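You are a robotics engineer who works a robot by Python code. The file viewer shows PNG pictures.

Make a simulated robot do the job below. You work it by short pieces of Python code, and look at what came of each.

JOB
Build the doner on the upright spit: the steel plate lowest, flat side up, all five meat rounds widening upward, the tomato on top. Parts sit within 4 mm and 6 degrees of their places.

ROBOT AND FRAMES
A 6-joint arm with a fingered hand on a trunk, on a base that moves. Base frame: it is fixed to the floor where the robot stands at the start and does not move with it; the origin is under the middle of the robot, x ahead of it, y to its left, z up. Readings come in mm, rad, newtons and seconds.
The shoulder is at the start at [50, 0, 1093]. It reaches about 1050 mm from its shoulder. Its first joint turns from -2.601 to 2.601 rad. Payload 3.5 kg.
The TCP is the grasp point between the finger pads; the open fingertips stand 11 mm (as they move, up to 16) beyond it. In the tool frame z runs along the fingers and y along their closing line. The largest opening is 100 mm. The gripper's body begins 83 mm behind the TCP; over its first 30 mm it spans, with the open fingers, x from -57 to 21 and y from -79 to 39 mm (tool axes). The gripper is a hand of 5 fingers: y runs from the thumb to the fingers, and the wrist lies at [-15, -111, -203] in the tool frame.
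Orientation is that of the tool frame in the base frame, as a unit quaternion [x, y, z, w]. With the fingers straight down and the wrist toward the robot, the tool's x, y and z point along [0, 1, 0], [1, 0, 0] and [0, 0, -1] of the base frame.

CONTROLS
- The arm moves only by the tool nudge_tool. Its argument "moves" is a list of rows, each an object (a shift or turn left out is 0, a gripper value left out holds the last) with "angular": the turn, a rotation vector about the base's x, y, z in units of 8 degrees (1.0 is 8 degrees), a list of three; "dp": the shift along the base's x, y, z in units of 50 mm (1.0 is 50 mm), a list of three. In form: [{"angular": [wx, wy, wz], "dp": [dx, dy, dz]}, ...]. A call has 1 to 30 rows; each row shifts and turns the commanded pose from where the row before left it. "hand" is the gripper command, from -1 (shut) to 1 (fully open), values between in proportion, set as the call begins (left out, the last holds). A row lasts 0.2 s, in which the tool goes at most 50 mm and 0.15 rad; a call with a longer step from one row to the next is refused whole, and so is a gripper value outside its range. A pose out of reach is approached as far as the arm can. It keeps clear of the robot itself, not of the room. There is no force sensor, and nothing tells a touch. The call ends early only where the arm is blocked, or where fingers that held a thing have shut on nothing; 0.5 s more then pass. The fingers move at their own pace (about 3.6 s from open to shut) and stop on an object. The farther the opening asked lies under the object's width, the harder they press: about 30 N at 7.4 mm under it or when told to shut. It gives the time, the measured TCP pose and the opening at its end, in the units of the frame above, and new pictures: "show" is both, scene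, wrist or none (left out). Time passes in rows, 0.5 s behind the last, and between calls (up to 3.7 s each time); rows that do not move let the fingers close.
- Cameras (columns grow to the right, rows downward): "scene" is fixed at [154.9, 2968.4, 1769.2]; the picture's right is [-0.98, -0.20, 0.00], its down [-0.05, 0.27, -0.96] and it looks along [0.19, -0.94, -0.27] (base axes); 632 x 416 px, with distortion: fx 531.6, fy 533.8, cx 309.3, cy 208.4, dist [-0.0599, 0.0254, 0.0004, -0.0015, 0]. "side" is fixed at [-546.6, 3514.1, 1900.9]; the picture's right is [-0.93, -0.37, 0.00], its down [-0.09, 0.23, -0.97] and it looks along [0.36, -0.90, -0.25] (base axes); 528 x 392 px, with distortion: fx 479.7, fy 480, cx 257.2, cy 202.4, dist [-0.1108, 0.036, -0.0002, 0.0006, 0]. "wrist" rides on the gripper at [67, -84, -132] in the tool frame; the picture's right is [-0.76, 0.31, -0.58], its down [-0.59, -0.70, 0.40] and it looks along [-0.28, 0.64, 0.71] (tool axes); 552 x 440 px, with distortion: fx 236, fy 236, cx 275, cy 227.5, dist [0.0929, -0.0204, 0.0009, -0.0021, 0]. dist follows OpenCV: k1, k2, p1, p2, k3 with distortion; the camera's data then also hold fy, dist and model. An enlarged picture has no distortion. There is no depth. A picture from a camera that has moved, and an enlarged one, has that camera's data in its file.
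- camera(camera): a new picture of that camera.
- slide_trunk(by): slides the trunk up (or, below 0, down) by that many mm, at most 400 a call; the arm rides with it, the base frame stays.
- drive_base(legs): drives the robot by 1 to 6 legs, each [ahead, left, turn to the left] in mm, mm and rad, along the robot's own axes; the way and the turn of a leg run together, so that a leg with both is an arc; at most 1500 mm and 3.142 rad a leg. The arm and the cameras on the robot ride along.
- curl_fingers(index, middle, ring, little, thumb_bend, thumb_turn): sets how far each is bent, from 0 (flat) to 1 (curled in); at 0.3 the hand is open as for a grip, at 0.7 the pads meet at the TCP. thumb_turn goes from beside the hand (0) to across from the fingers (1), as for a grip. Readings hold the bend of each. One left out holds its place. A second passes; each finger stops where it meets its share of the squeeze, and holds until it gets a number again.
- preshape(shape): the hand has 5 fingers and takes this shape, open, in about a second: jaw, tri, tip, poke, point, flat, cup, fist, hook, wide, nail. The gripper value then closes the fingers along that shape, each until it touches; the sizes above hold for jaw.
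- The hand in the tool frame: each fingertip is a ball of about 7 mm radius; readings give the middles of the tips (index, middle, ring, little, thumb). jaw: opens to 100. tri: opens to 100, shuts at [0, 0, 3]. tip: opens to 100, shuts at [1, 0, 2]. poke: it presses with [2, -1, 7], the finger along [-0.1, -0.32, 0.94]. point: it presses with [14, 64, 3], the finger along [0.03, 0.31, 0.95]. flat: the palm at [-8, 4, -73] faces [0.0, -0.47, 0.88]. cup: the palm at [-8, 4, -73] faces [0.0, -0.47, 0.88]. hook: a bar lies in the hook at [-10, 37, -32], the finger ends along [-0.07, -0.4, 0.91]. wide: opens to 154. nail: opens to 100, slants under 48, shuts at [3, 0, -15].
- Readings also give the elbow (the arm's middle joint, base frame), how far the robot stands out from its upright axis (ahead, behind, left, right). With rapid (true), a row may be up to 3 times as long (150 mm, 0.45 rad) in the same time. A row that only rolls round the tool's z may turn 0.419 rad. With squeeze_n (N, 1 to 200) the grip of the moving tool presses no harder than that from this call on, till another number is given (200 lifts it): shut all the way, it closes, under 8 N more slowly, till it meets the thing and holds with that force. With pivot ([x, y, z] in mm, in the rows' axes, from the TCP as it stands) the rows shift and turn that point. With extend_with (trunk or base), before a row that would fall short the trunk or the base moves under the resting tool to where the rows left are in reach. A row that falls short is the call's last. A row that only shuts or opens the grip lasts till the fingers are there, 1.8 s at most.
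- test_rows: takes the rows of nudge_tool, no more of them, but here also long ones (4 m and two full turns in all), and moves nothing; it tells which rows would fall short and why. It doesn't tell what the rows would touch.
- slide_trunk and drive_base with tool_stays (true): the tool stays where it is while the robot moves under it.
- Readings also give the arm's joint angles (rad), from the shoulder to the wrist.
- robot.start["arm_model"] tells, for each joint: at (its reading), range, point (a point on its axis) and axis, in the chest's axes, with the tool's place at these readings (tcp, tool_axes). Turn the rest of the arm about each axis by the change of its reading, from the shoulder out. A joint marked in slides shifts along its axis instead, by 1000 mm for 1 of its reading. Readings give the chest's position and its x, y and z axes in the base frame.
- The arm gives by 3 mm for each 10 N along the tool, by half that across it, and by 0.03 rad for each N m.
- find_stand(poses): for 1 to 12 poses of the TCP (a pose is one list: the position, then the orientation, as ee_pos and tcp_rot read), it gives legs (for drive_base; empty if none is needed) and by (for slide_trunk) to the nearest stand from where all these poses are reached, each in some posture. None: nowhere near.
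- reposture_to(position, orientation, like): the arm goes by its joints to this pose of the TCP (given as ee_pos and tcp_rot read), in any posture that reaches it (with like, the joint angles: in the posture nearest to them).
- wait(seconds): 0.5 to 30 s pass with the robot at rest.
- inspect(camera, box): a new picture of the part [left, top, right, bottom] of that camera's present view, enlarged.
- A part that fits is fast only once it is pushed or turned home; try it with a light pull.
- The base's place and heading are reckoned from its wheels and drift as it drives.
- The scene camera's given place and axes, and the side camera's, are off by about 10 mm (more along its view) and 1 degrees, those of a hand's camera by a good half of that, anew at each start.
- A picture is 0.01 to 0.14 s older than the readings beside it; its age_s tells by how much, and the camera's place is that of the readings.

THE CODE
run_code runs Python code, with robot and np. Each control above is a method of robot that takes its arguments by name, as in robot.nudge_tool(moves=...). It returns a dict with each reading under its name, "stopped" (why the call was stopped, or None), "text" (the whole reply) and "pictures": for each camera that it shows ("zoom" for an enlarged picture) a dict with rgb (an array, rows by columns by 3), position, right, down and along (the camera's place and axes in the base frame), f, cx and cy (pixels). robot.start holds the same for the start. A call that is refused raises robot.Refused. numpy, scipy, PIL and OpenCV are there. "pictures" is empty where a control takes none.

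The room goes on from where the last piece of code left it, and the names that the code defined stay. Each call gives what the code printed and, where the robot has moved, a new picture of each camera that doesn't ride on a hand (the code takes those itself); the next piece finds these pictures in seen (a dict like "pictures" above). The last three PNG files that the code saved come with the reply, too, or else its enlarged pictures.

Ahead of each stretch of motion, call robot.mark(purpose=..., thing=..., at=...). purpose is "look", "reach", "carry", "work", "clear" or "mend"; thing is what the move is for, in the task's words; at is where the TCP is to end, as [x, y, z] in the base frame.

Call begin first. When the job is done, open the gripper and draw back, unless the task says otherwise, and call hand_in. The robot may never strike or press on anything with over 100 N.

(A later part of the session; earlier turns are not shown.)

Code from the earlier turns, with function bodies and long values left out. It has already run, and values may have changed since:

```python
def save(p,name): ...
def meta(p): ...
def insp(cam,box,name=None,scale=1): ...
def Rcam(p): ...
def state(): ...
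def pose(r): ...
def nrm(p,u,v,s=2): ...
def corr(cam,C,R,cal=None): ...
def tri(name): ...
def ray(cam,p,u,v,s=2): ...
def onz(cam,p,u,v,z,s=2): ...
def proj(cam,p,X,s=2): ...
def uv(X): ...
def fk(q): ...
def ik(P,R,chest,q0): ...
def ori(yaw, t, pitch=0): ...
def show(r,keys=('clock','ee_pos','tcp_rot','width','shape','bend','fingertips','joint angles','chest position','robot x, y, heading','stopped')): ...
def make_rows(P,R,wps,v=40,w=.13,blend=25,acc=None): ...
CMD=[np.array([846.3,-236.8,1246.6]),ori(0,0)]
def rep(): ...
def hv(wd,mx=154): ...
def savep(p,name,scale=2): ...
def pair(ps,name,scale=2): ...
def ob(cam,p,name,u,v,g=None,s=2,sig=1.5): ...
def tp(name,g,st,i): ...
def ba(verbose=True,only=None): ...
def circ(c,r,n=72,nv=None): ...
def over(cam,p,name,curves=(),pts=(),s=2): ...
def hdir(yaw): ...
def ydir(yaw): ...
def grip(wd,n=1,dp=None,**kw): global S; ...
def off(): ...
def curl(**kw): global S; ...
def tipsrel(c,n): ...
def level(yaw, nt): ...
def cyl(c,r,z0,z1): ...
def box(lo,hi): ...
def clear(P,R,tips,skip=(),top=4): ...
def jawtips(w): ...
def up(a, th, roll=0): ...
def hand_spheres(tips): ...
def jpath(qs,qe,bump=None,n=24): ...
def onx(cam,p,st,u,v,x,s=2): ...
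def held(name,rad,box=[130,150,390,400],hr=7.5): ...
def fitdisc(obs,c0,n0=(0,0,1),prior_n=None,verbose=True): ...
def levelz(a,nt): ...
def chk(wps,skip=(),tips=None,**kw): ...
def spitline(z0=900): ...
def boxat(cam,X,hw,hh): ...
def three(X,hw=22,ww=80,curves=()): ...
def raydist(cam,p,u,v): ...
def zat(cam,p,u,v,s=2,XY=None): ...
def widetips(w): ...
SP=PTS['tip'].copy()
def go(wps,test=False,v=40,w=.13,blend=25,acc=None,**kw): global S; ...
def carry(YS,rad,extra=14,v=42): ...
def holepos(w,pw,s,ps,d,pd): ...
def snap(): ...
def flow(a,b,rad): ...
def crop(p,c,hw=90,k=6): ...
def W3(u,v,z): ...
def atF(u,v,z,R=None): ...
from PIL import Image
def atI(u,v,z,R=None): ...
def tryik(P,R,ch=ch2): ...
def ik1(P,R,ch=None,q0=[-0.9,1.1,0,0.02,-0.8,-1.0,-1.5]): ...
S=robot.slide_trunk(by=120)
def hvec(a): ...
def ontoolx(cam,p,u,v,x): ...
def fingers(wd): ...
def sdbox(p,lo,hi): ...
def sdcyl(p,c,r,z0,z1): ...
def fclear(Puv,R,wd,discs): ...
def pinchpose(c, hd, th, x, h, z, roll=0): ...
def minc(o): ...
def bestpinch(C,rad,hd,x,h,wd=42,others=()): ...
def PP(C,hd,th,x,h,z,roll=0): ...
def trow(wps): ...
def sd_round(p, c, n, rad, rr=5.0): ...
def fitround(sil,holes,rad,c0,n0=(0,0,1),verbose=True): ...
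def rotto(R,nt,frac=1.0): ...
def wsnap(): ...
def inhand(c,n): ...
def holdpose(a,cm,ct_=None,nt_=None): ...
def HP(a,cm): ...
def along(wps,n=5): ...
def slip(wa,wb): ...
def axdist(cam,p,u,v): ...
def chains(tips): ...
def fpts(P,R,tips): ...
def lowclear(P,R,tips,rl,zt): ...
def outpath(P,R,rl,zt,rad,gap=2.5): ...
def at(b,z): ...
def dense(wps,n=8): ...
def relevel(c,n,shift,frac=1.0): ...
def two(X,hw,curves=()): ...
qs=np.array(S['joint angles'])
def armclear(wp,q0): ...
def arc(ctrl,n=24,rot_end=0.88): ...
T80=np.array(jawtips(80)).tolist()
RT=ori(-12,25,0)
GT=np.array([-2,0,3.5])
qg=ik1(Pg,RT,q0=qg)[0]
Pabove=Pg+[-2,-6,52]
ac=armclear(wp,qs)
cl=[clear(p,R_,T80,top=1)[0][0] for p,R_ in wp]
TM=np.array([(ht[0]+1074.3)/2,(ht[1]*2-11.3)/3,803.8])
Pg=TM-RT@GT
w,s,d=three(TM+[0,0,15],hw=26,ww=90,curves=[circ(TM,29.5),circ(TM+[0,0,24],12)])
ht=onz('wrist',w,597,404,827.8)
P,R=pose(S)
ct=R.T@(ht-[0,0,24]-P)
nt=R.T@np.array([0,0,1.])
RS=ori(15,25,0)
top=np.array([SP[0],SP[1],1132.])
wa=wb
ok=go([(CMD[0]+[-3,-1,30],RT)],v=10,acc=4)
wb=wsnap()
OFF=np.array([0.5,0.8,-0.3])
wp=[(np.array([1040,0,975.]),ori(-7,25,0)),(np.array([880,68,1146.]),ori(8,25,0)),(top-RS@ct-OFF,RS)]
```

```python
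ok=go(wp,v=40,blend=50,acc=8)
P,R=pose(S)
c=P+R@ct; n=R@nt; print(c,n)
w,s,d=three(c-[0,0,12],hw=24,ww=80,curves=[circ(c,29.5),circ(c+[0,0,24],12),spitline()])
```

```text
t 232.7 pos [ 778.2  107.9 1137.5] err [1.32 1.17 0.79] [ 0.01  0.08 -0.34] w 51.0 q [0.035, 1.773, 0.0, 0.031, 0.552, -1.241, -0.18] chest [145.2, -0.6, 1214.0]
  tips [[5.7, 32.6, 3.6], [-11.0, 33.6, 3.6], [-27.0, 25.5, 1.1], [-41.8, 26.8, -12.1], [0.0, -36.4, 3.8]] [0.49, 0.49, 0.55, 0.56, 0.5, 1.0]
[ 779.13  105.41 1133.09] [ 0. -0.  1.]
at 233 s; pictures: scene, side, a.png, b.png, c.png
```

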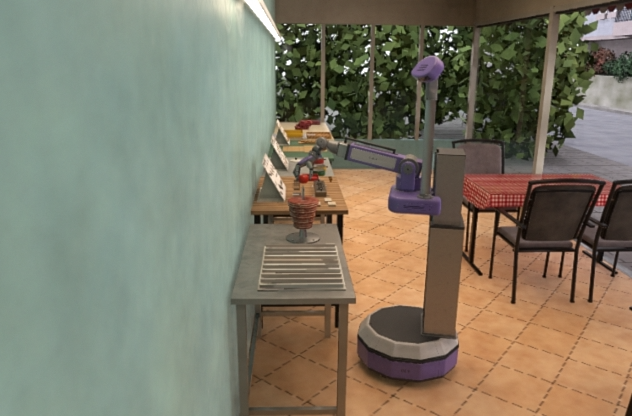

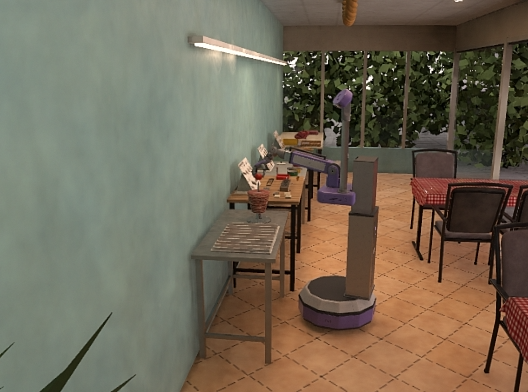

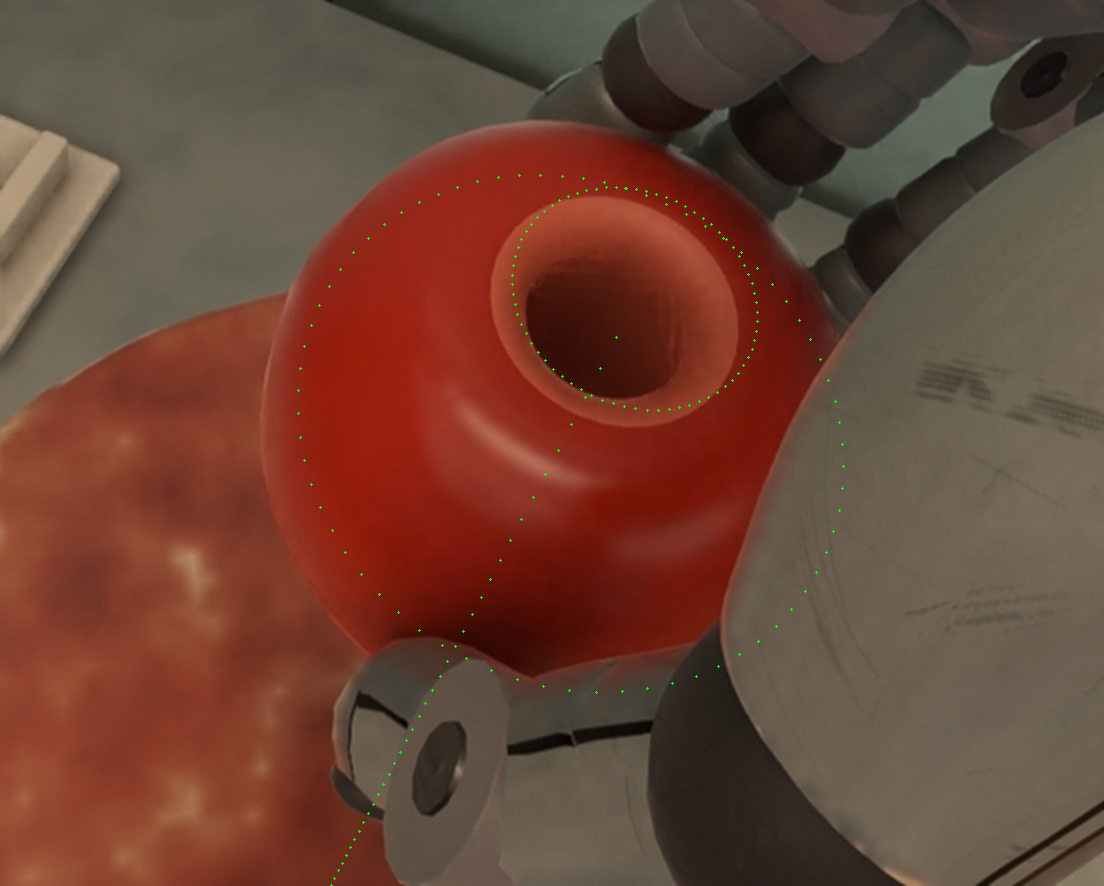

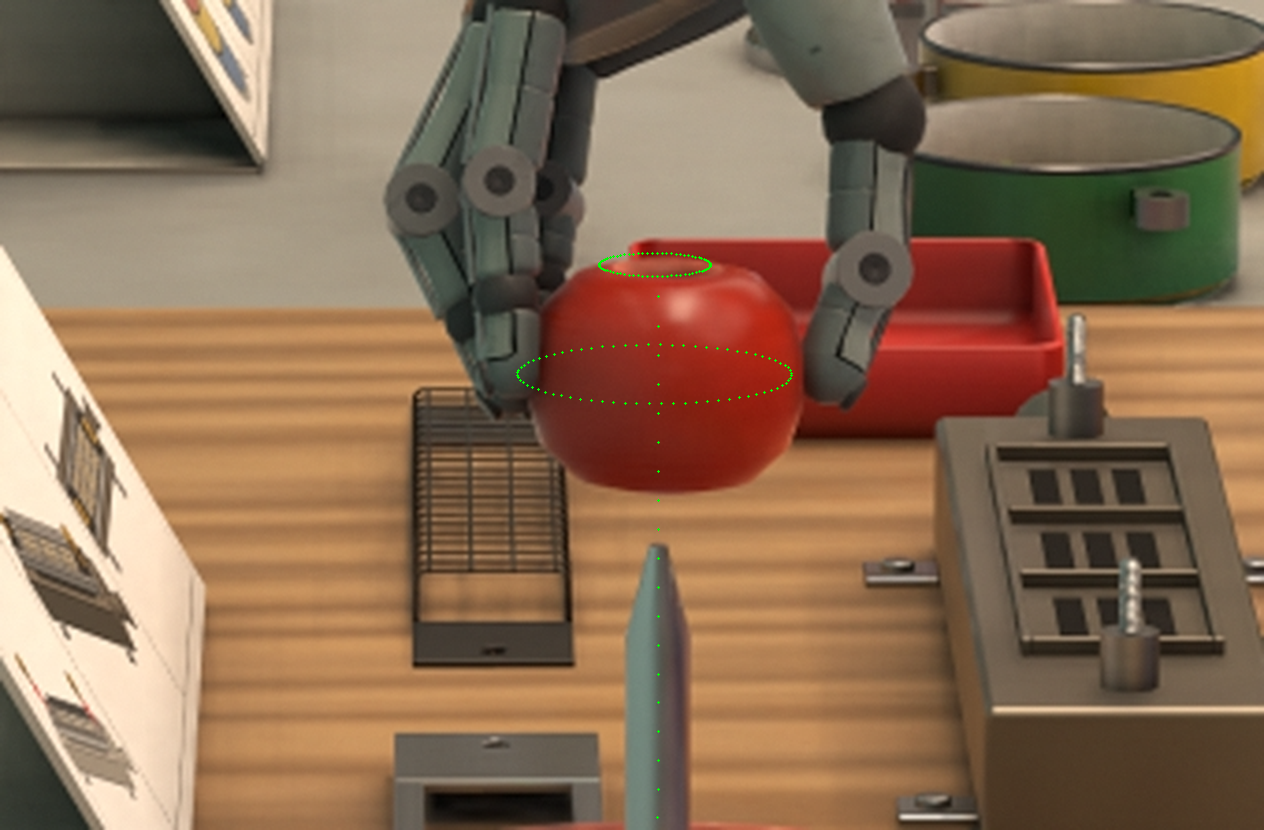

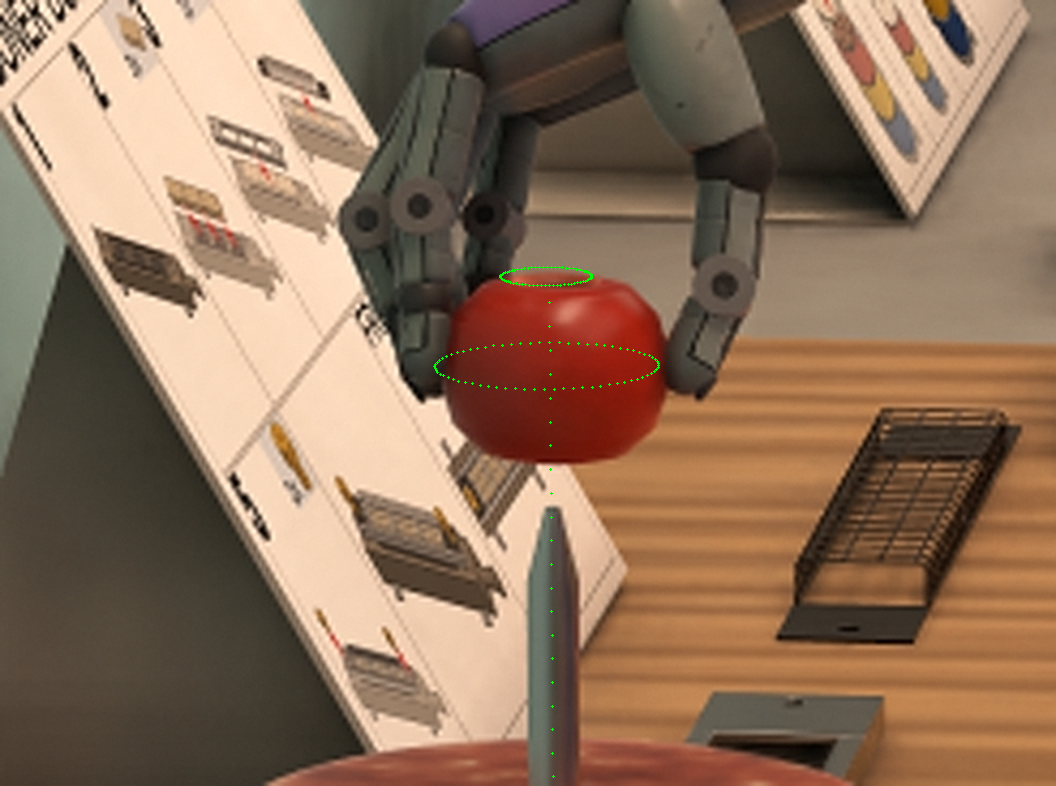

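```python
h=holepos(w,(615,312),s,(665,267),d,(555,277))
print(onz('wrist',w,615,312,1156.7)-SP)
print('mid',axdist('scene',s,667,400),axdist('side',d,556,390))
print('spit',axdist('scene',s,658,700),axdist('side',d,553.5,650))
print('rack corner by wrist',onz('wrist',w,120,170,788),uv(onz('wrist',w,120,170,788)), 'rib end',uv(onz('wrist',w,68,140,808)),uv(onz('wrist',w,45,131,808)))
```

```text
hole [ 776.49  106.06 1156.99] rel spit [-1.84  1.02 62.04] tool [  7.02  -2.15 -18.22]
[-1.98  1.02 61.76]
mid (1.78, array([0.98, 0.21])) (1.48, array([0.93, 0.37]))
spit (-0.04, array([0.98, 0.21])) (0.35, array([0.93, 0.37]))
rack corner by wrist [949.5  308.59 788.  ] [995.03  81.84 788.  ] rib end [985.9   97.02 808.  ] [985.63 105.57 808.  ]
at 233 s; pictures: none, as the robot has not moved
```

```python
p0=CMD[0]+[2.0,-1.3,0]
ok=go([(p0+[0,0,-9],RS),(p0+[0,0,-94.3],RS)],v=9,acc=3,blend=3)
P,R=pose(S)
c=np.array([SP[0],SP[1],1037.8])
w,s,d=three(c+[0,0,10],hw=24,ww=90,curves=[circ(c,29.5),circ(c+[0,0,24],12)])
```

```text
t 235.5 pos [ 780.3  105.7 1042.6] err [1.42 0.27 0.19] [ 0.01  0.08 -0.34] w 51.0 q [0.038, 1.585, 0.0, 0.023, 0.597, -1.086, -0.295] chest [145.2, -0.8, 1214.0]
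  tips [[5.7, 32.6, 3.6], [-11.0, 33.6, 3.6], [-27.0, 25.5, 1.1], [-41.8, 26.8, -12.1], [0.0, -36.4, 3.8]] [0.49, 0.49, 0.55, 0.56, 0.5, 1.0]
at 236 s; pictures: scene, side, a.png, b.png, c.png
```

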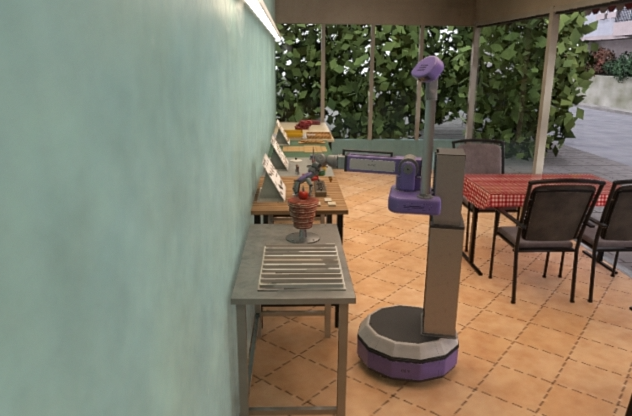

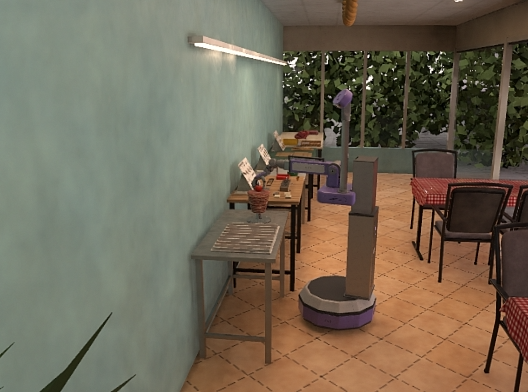

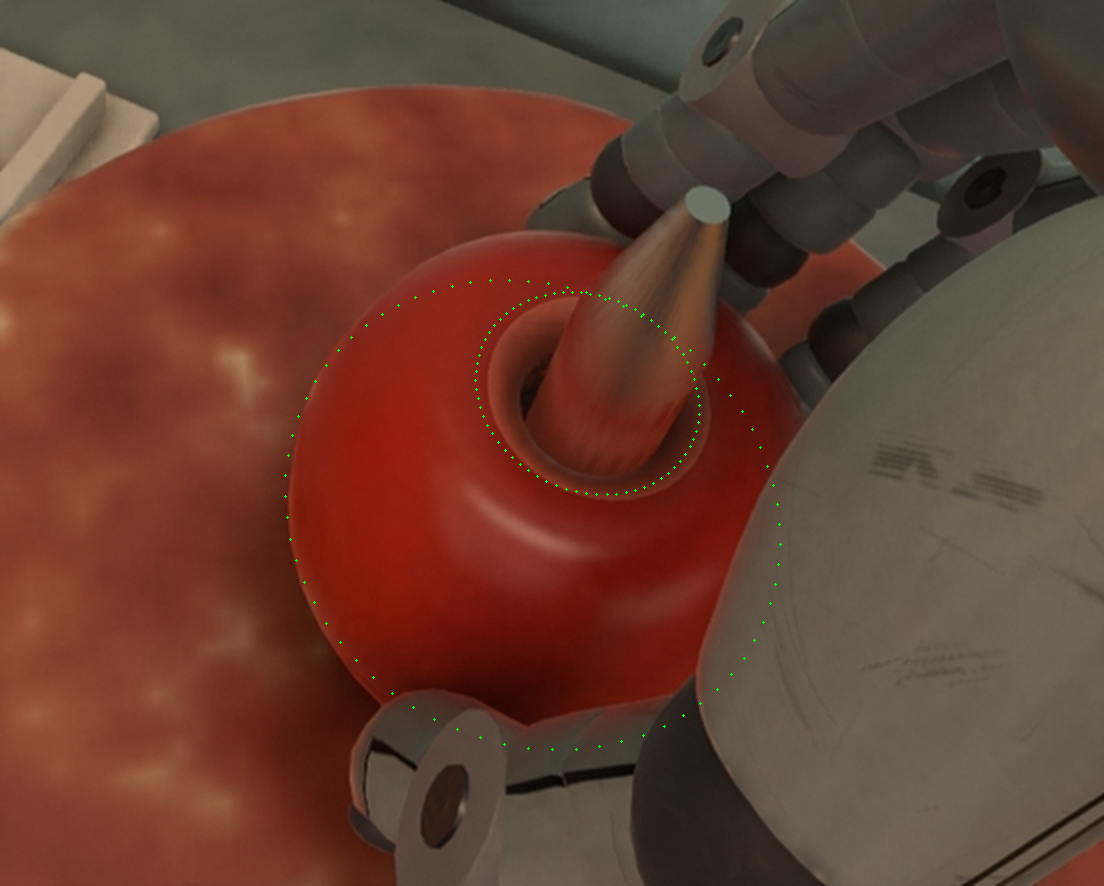

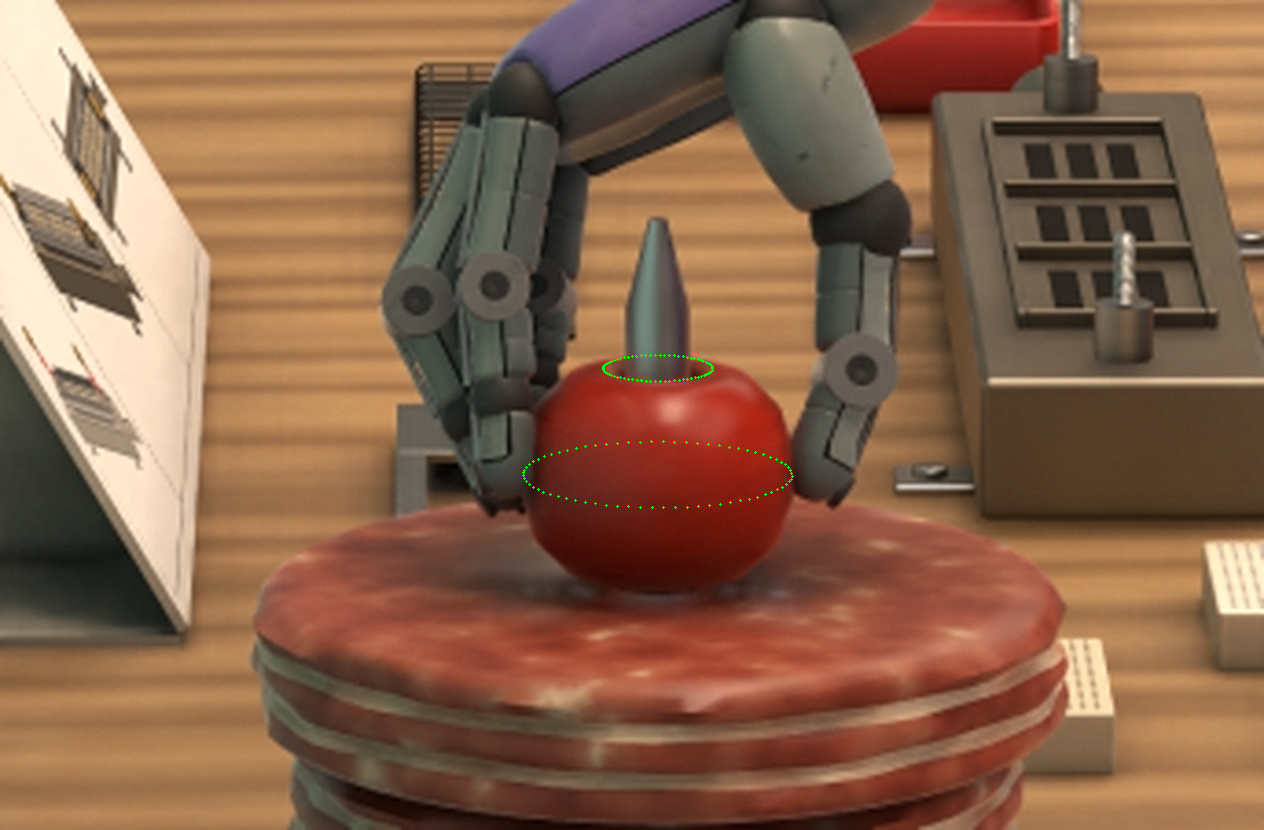

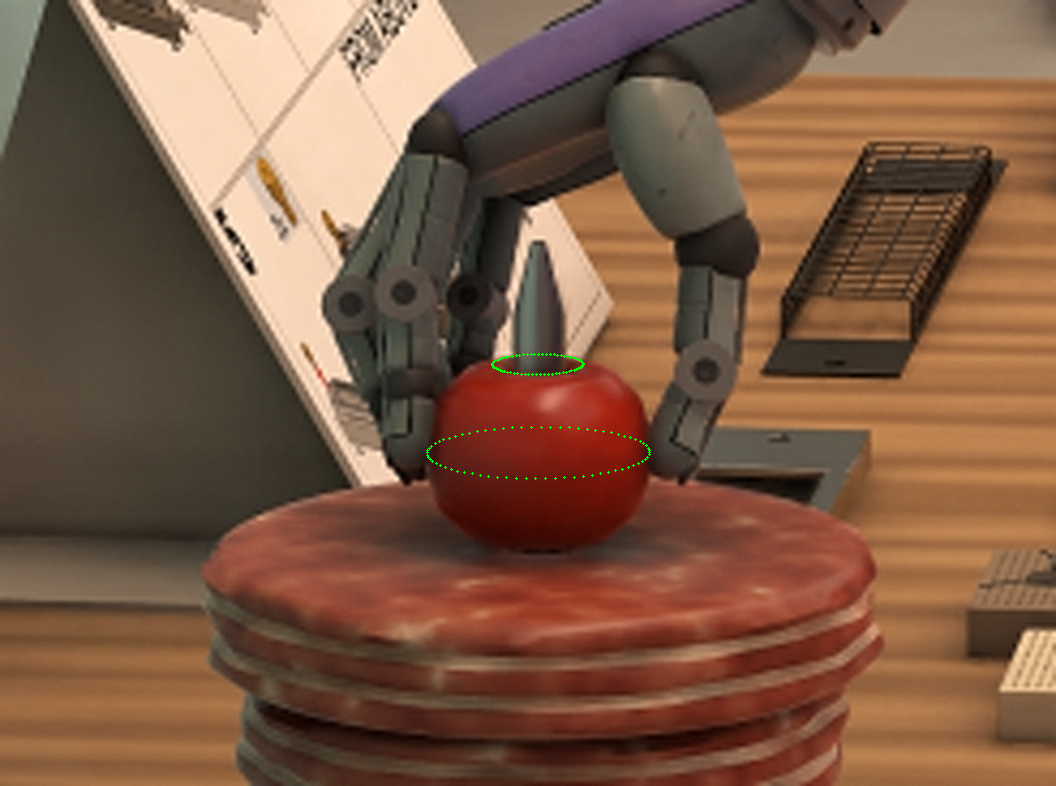

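```python
p0=CMD[0].copy()
wp=[(p0+[5,-22,80],RS),(p0+[10,-170,140],RS)]
robot.mark(purpose='clear',thing='tomato',at=[float(x) for x in wp[-1][0]])
chk(wp,skip=('tom',),tips=T80,v=35,blend=25,acc=8)
grip(84,n=1)
if S['width']>70:
    ok=go(wp,v=35,blend=25,acc=8)
X=np.array([SP[0],SP[1],945.])
s,d=two(X,58)
w=robot.camera(camera='wrist')['pictures']['wrist']
Image.fromarray(w['rgb']).resize((1104,880),Image.LANCZOS).save('a.png')
```

```text
11 rows; q end [ 0.36  1.83  0.    0.09  0.68 -1.47 -0.41] margins [2.21 0.58 0.02 2.19 0.53 2.59] [(8.9, 'm5', 'ring'), (22.6, 'spit', 'thumb'), (40.9, 'm4', 'ring'), (72.9, 'm3', 'ring')]
t 237.1 pos [ 780.1  106.2 1042.9] err [1.22 0.77 0.49] [ 0.01  0.08 -0.34] w 84.6 q [0.037, 1.585, 0.0, 0.023, 0.597, -1.086, -0.293] chest [145.1, -0.6, 1214.0]
  tips [[6.6, 47.3, 1.9], [-11.1, 48.7, 4.2], [-27.7, 49.2, 1.4], [-43.2, 48.4, -19.0], [0.7, -50.5, 2.9]] [0.37, 0.36, 0.36, 0.37, 0.36, 0.99]
t 239.9 pos [ 790.   -63.8 1182.9] err [1.12 0.77 0.49] [ 0.01  0.08 -0.34] w 83.7 q [0.353, 1.833, 0.0, 0.086, 0.674, -1.468, -0.405] chest [145.1, -1.0, 1214.0]
  tips [[6.6, 47.3, 1.9], [-11.1, 48.7, 4.2], [-28.0, 50.0, 0.6], [-43.2, 48.4, -19.0], [0.7, -50.5, 2.9]] [0.37, 0.36, 0.36, 0.37, 0.36, 0.99]
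at 240 s; pictures: scene, side, b.png, c.png, a.png
```

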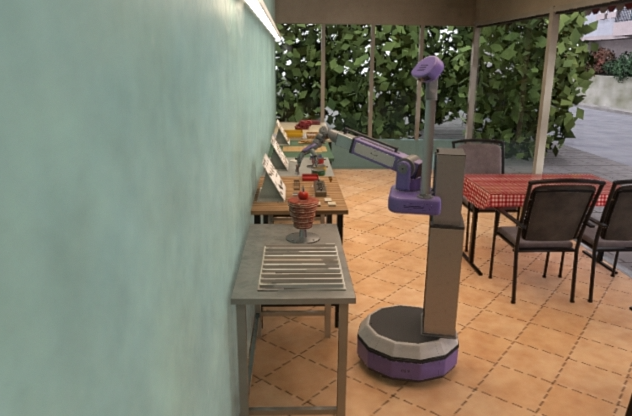

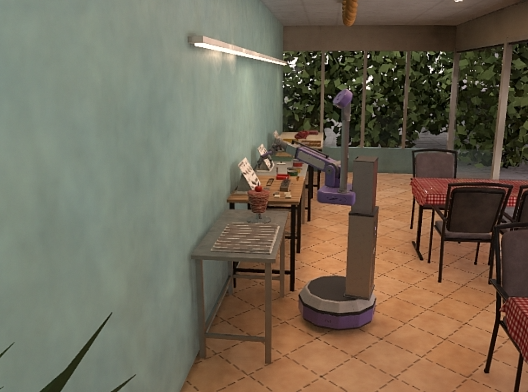

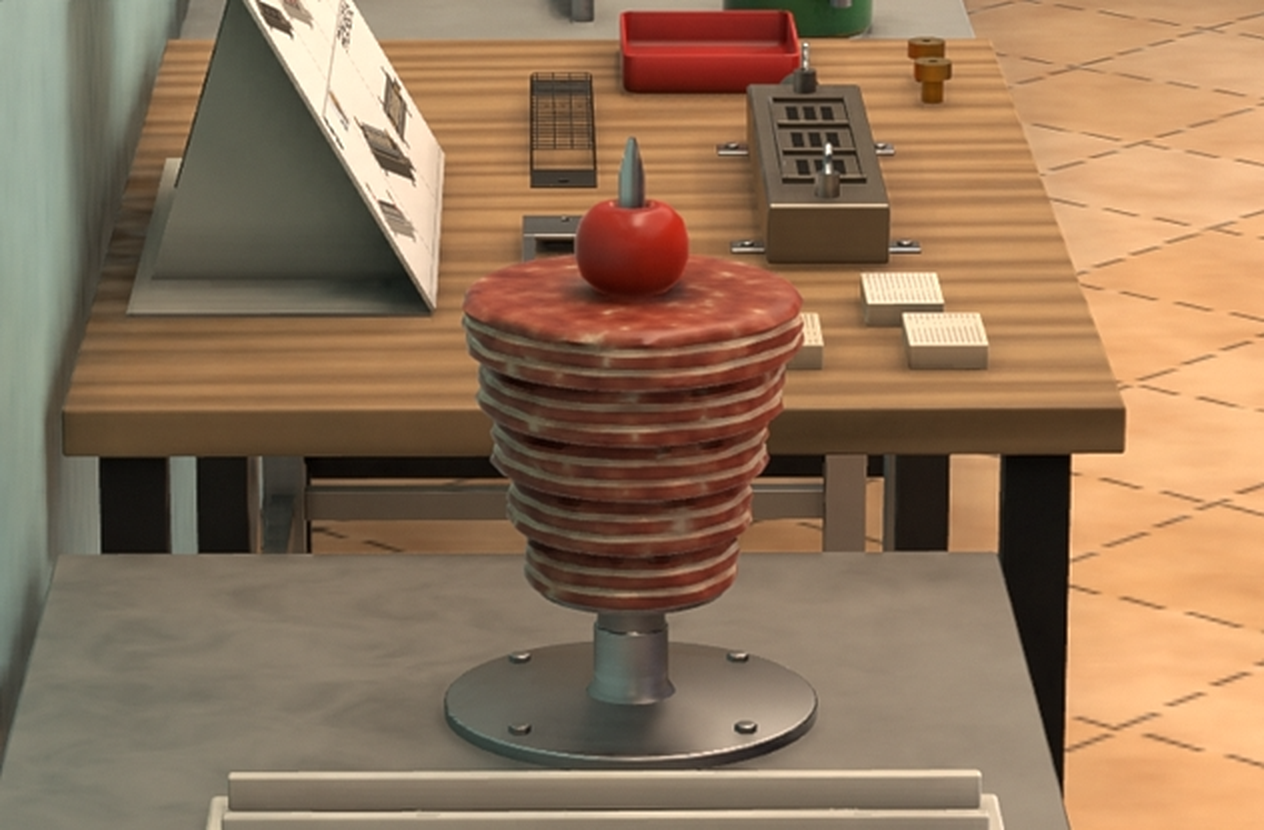

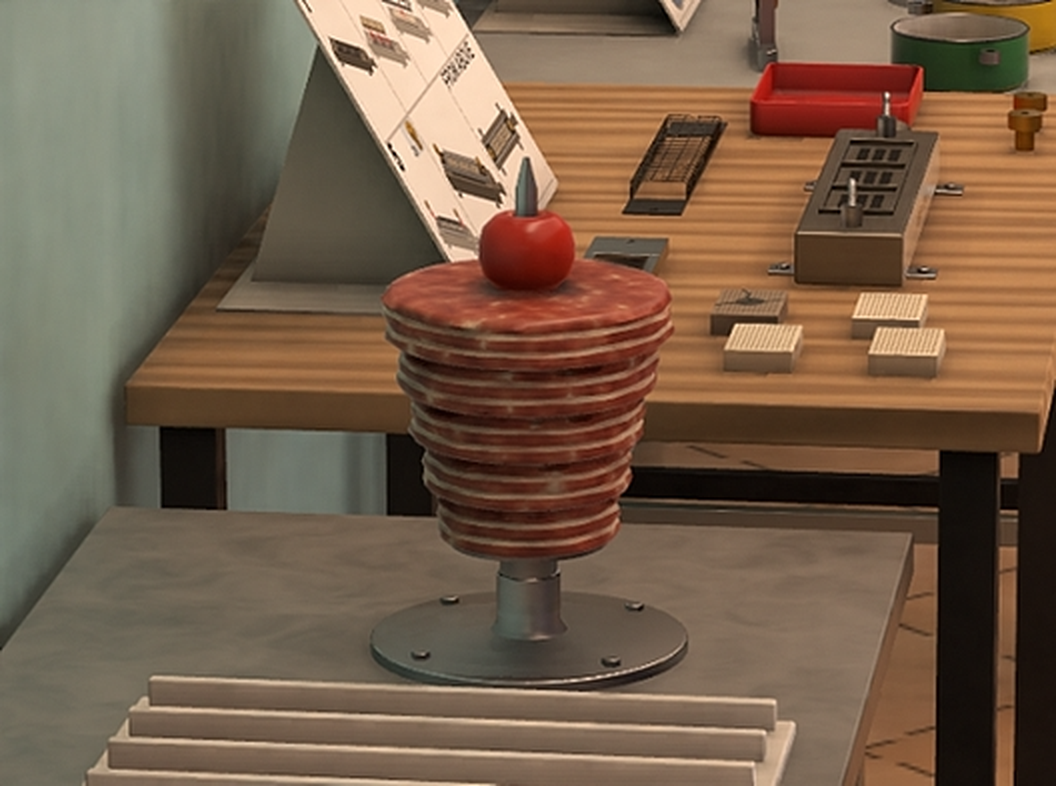

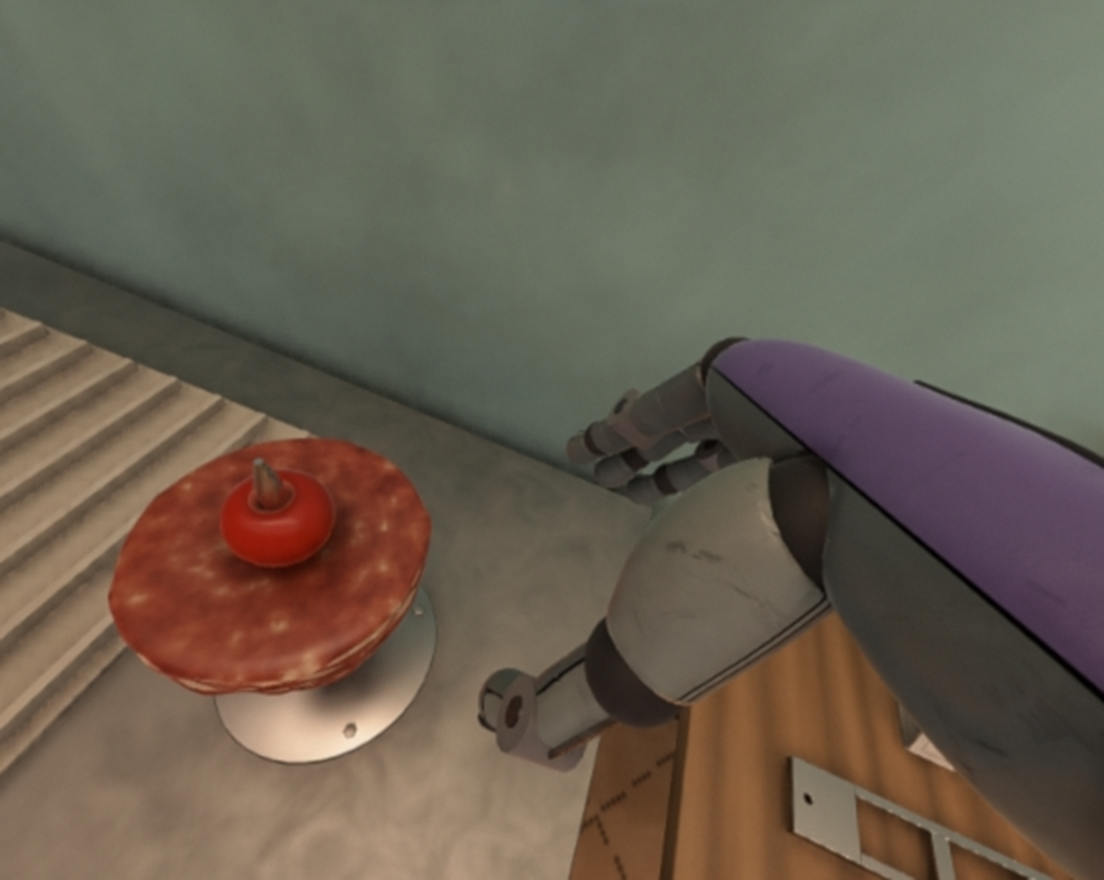

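```python
cv=[circ(np.array([SP[0],SP[1],853.5+32*i+16]),r_,n=48) for i,r_ in enumerate((57,65,73,81,89))]+[circ(np.array([SP[0],SP[1],1037.6]),29.5,n=36),circ(np.array([SP[0],SP[1],1061.6]),12,n=24)]
s,d=two(np.array([SP[0],SP[1],955.]),40,cv)
p=np.ravel(proj('wrist',w,np.array([SP[0],SP[1],1030.]),1))
z=robot.inspect(camera='wrist',box=[int(p[0]-95),int(p[1]-76),int(p[0]+95),int(p[1]+76)])['pictures']['zoom']
over('wrist',z,'a.png',curves=[circ(np.array([SP[0],SP[1],1010]),89),cv[-1]])
```

```text
at 240 s; pictures: b.png, c.png, a.png
```

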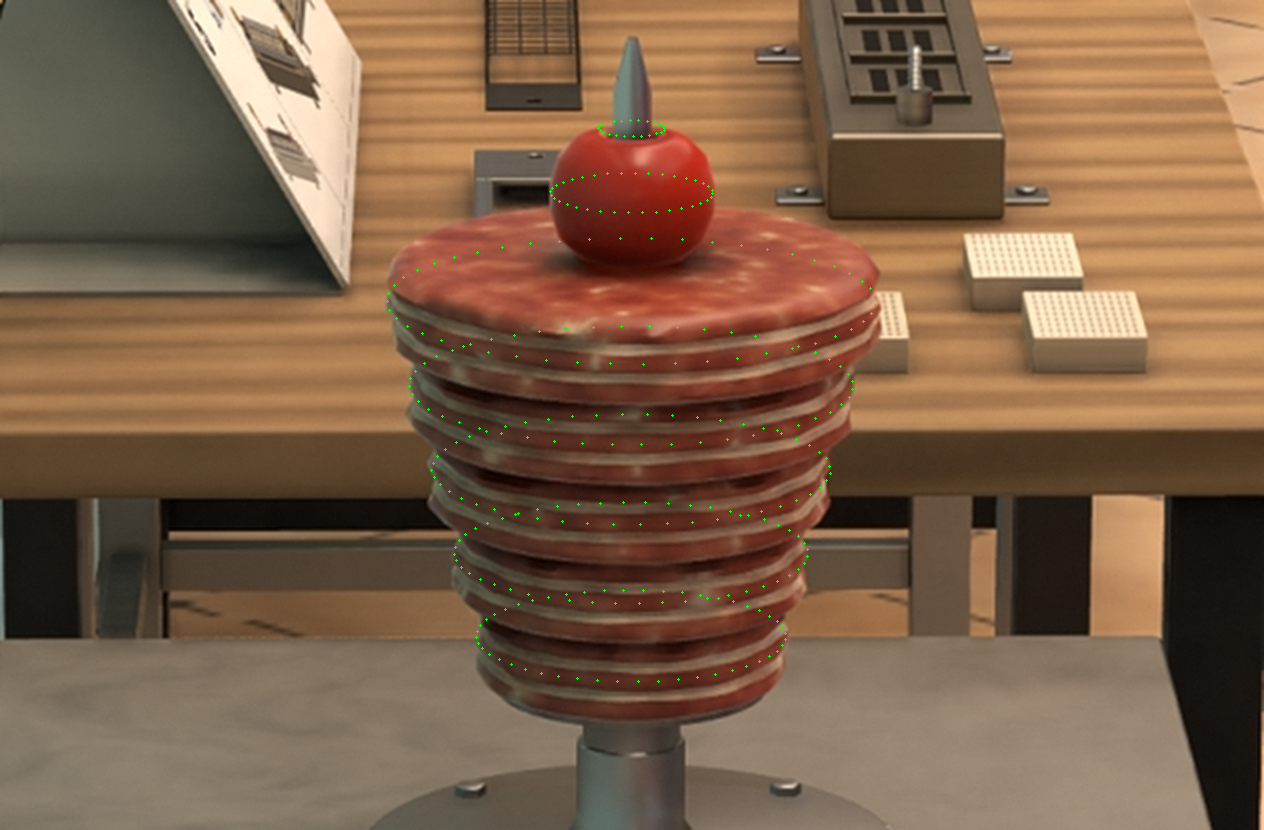

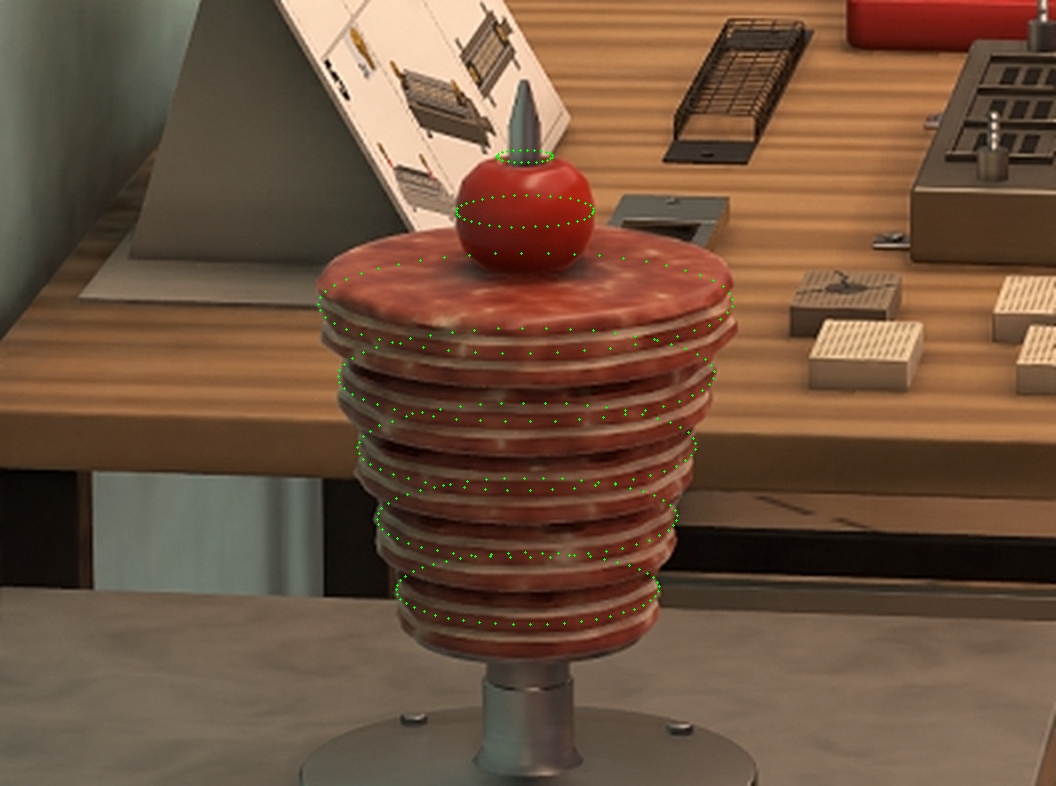

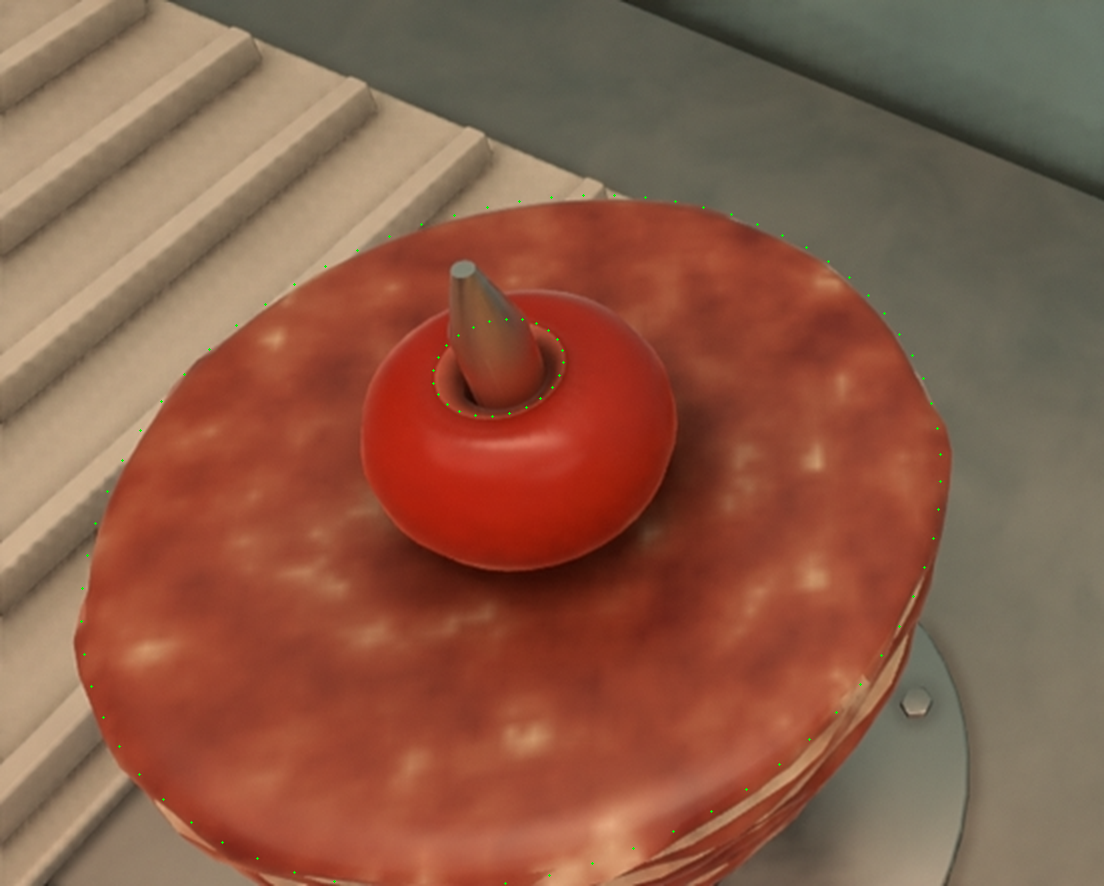

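Request:
hand_in()

```text
Handed in.
```

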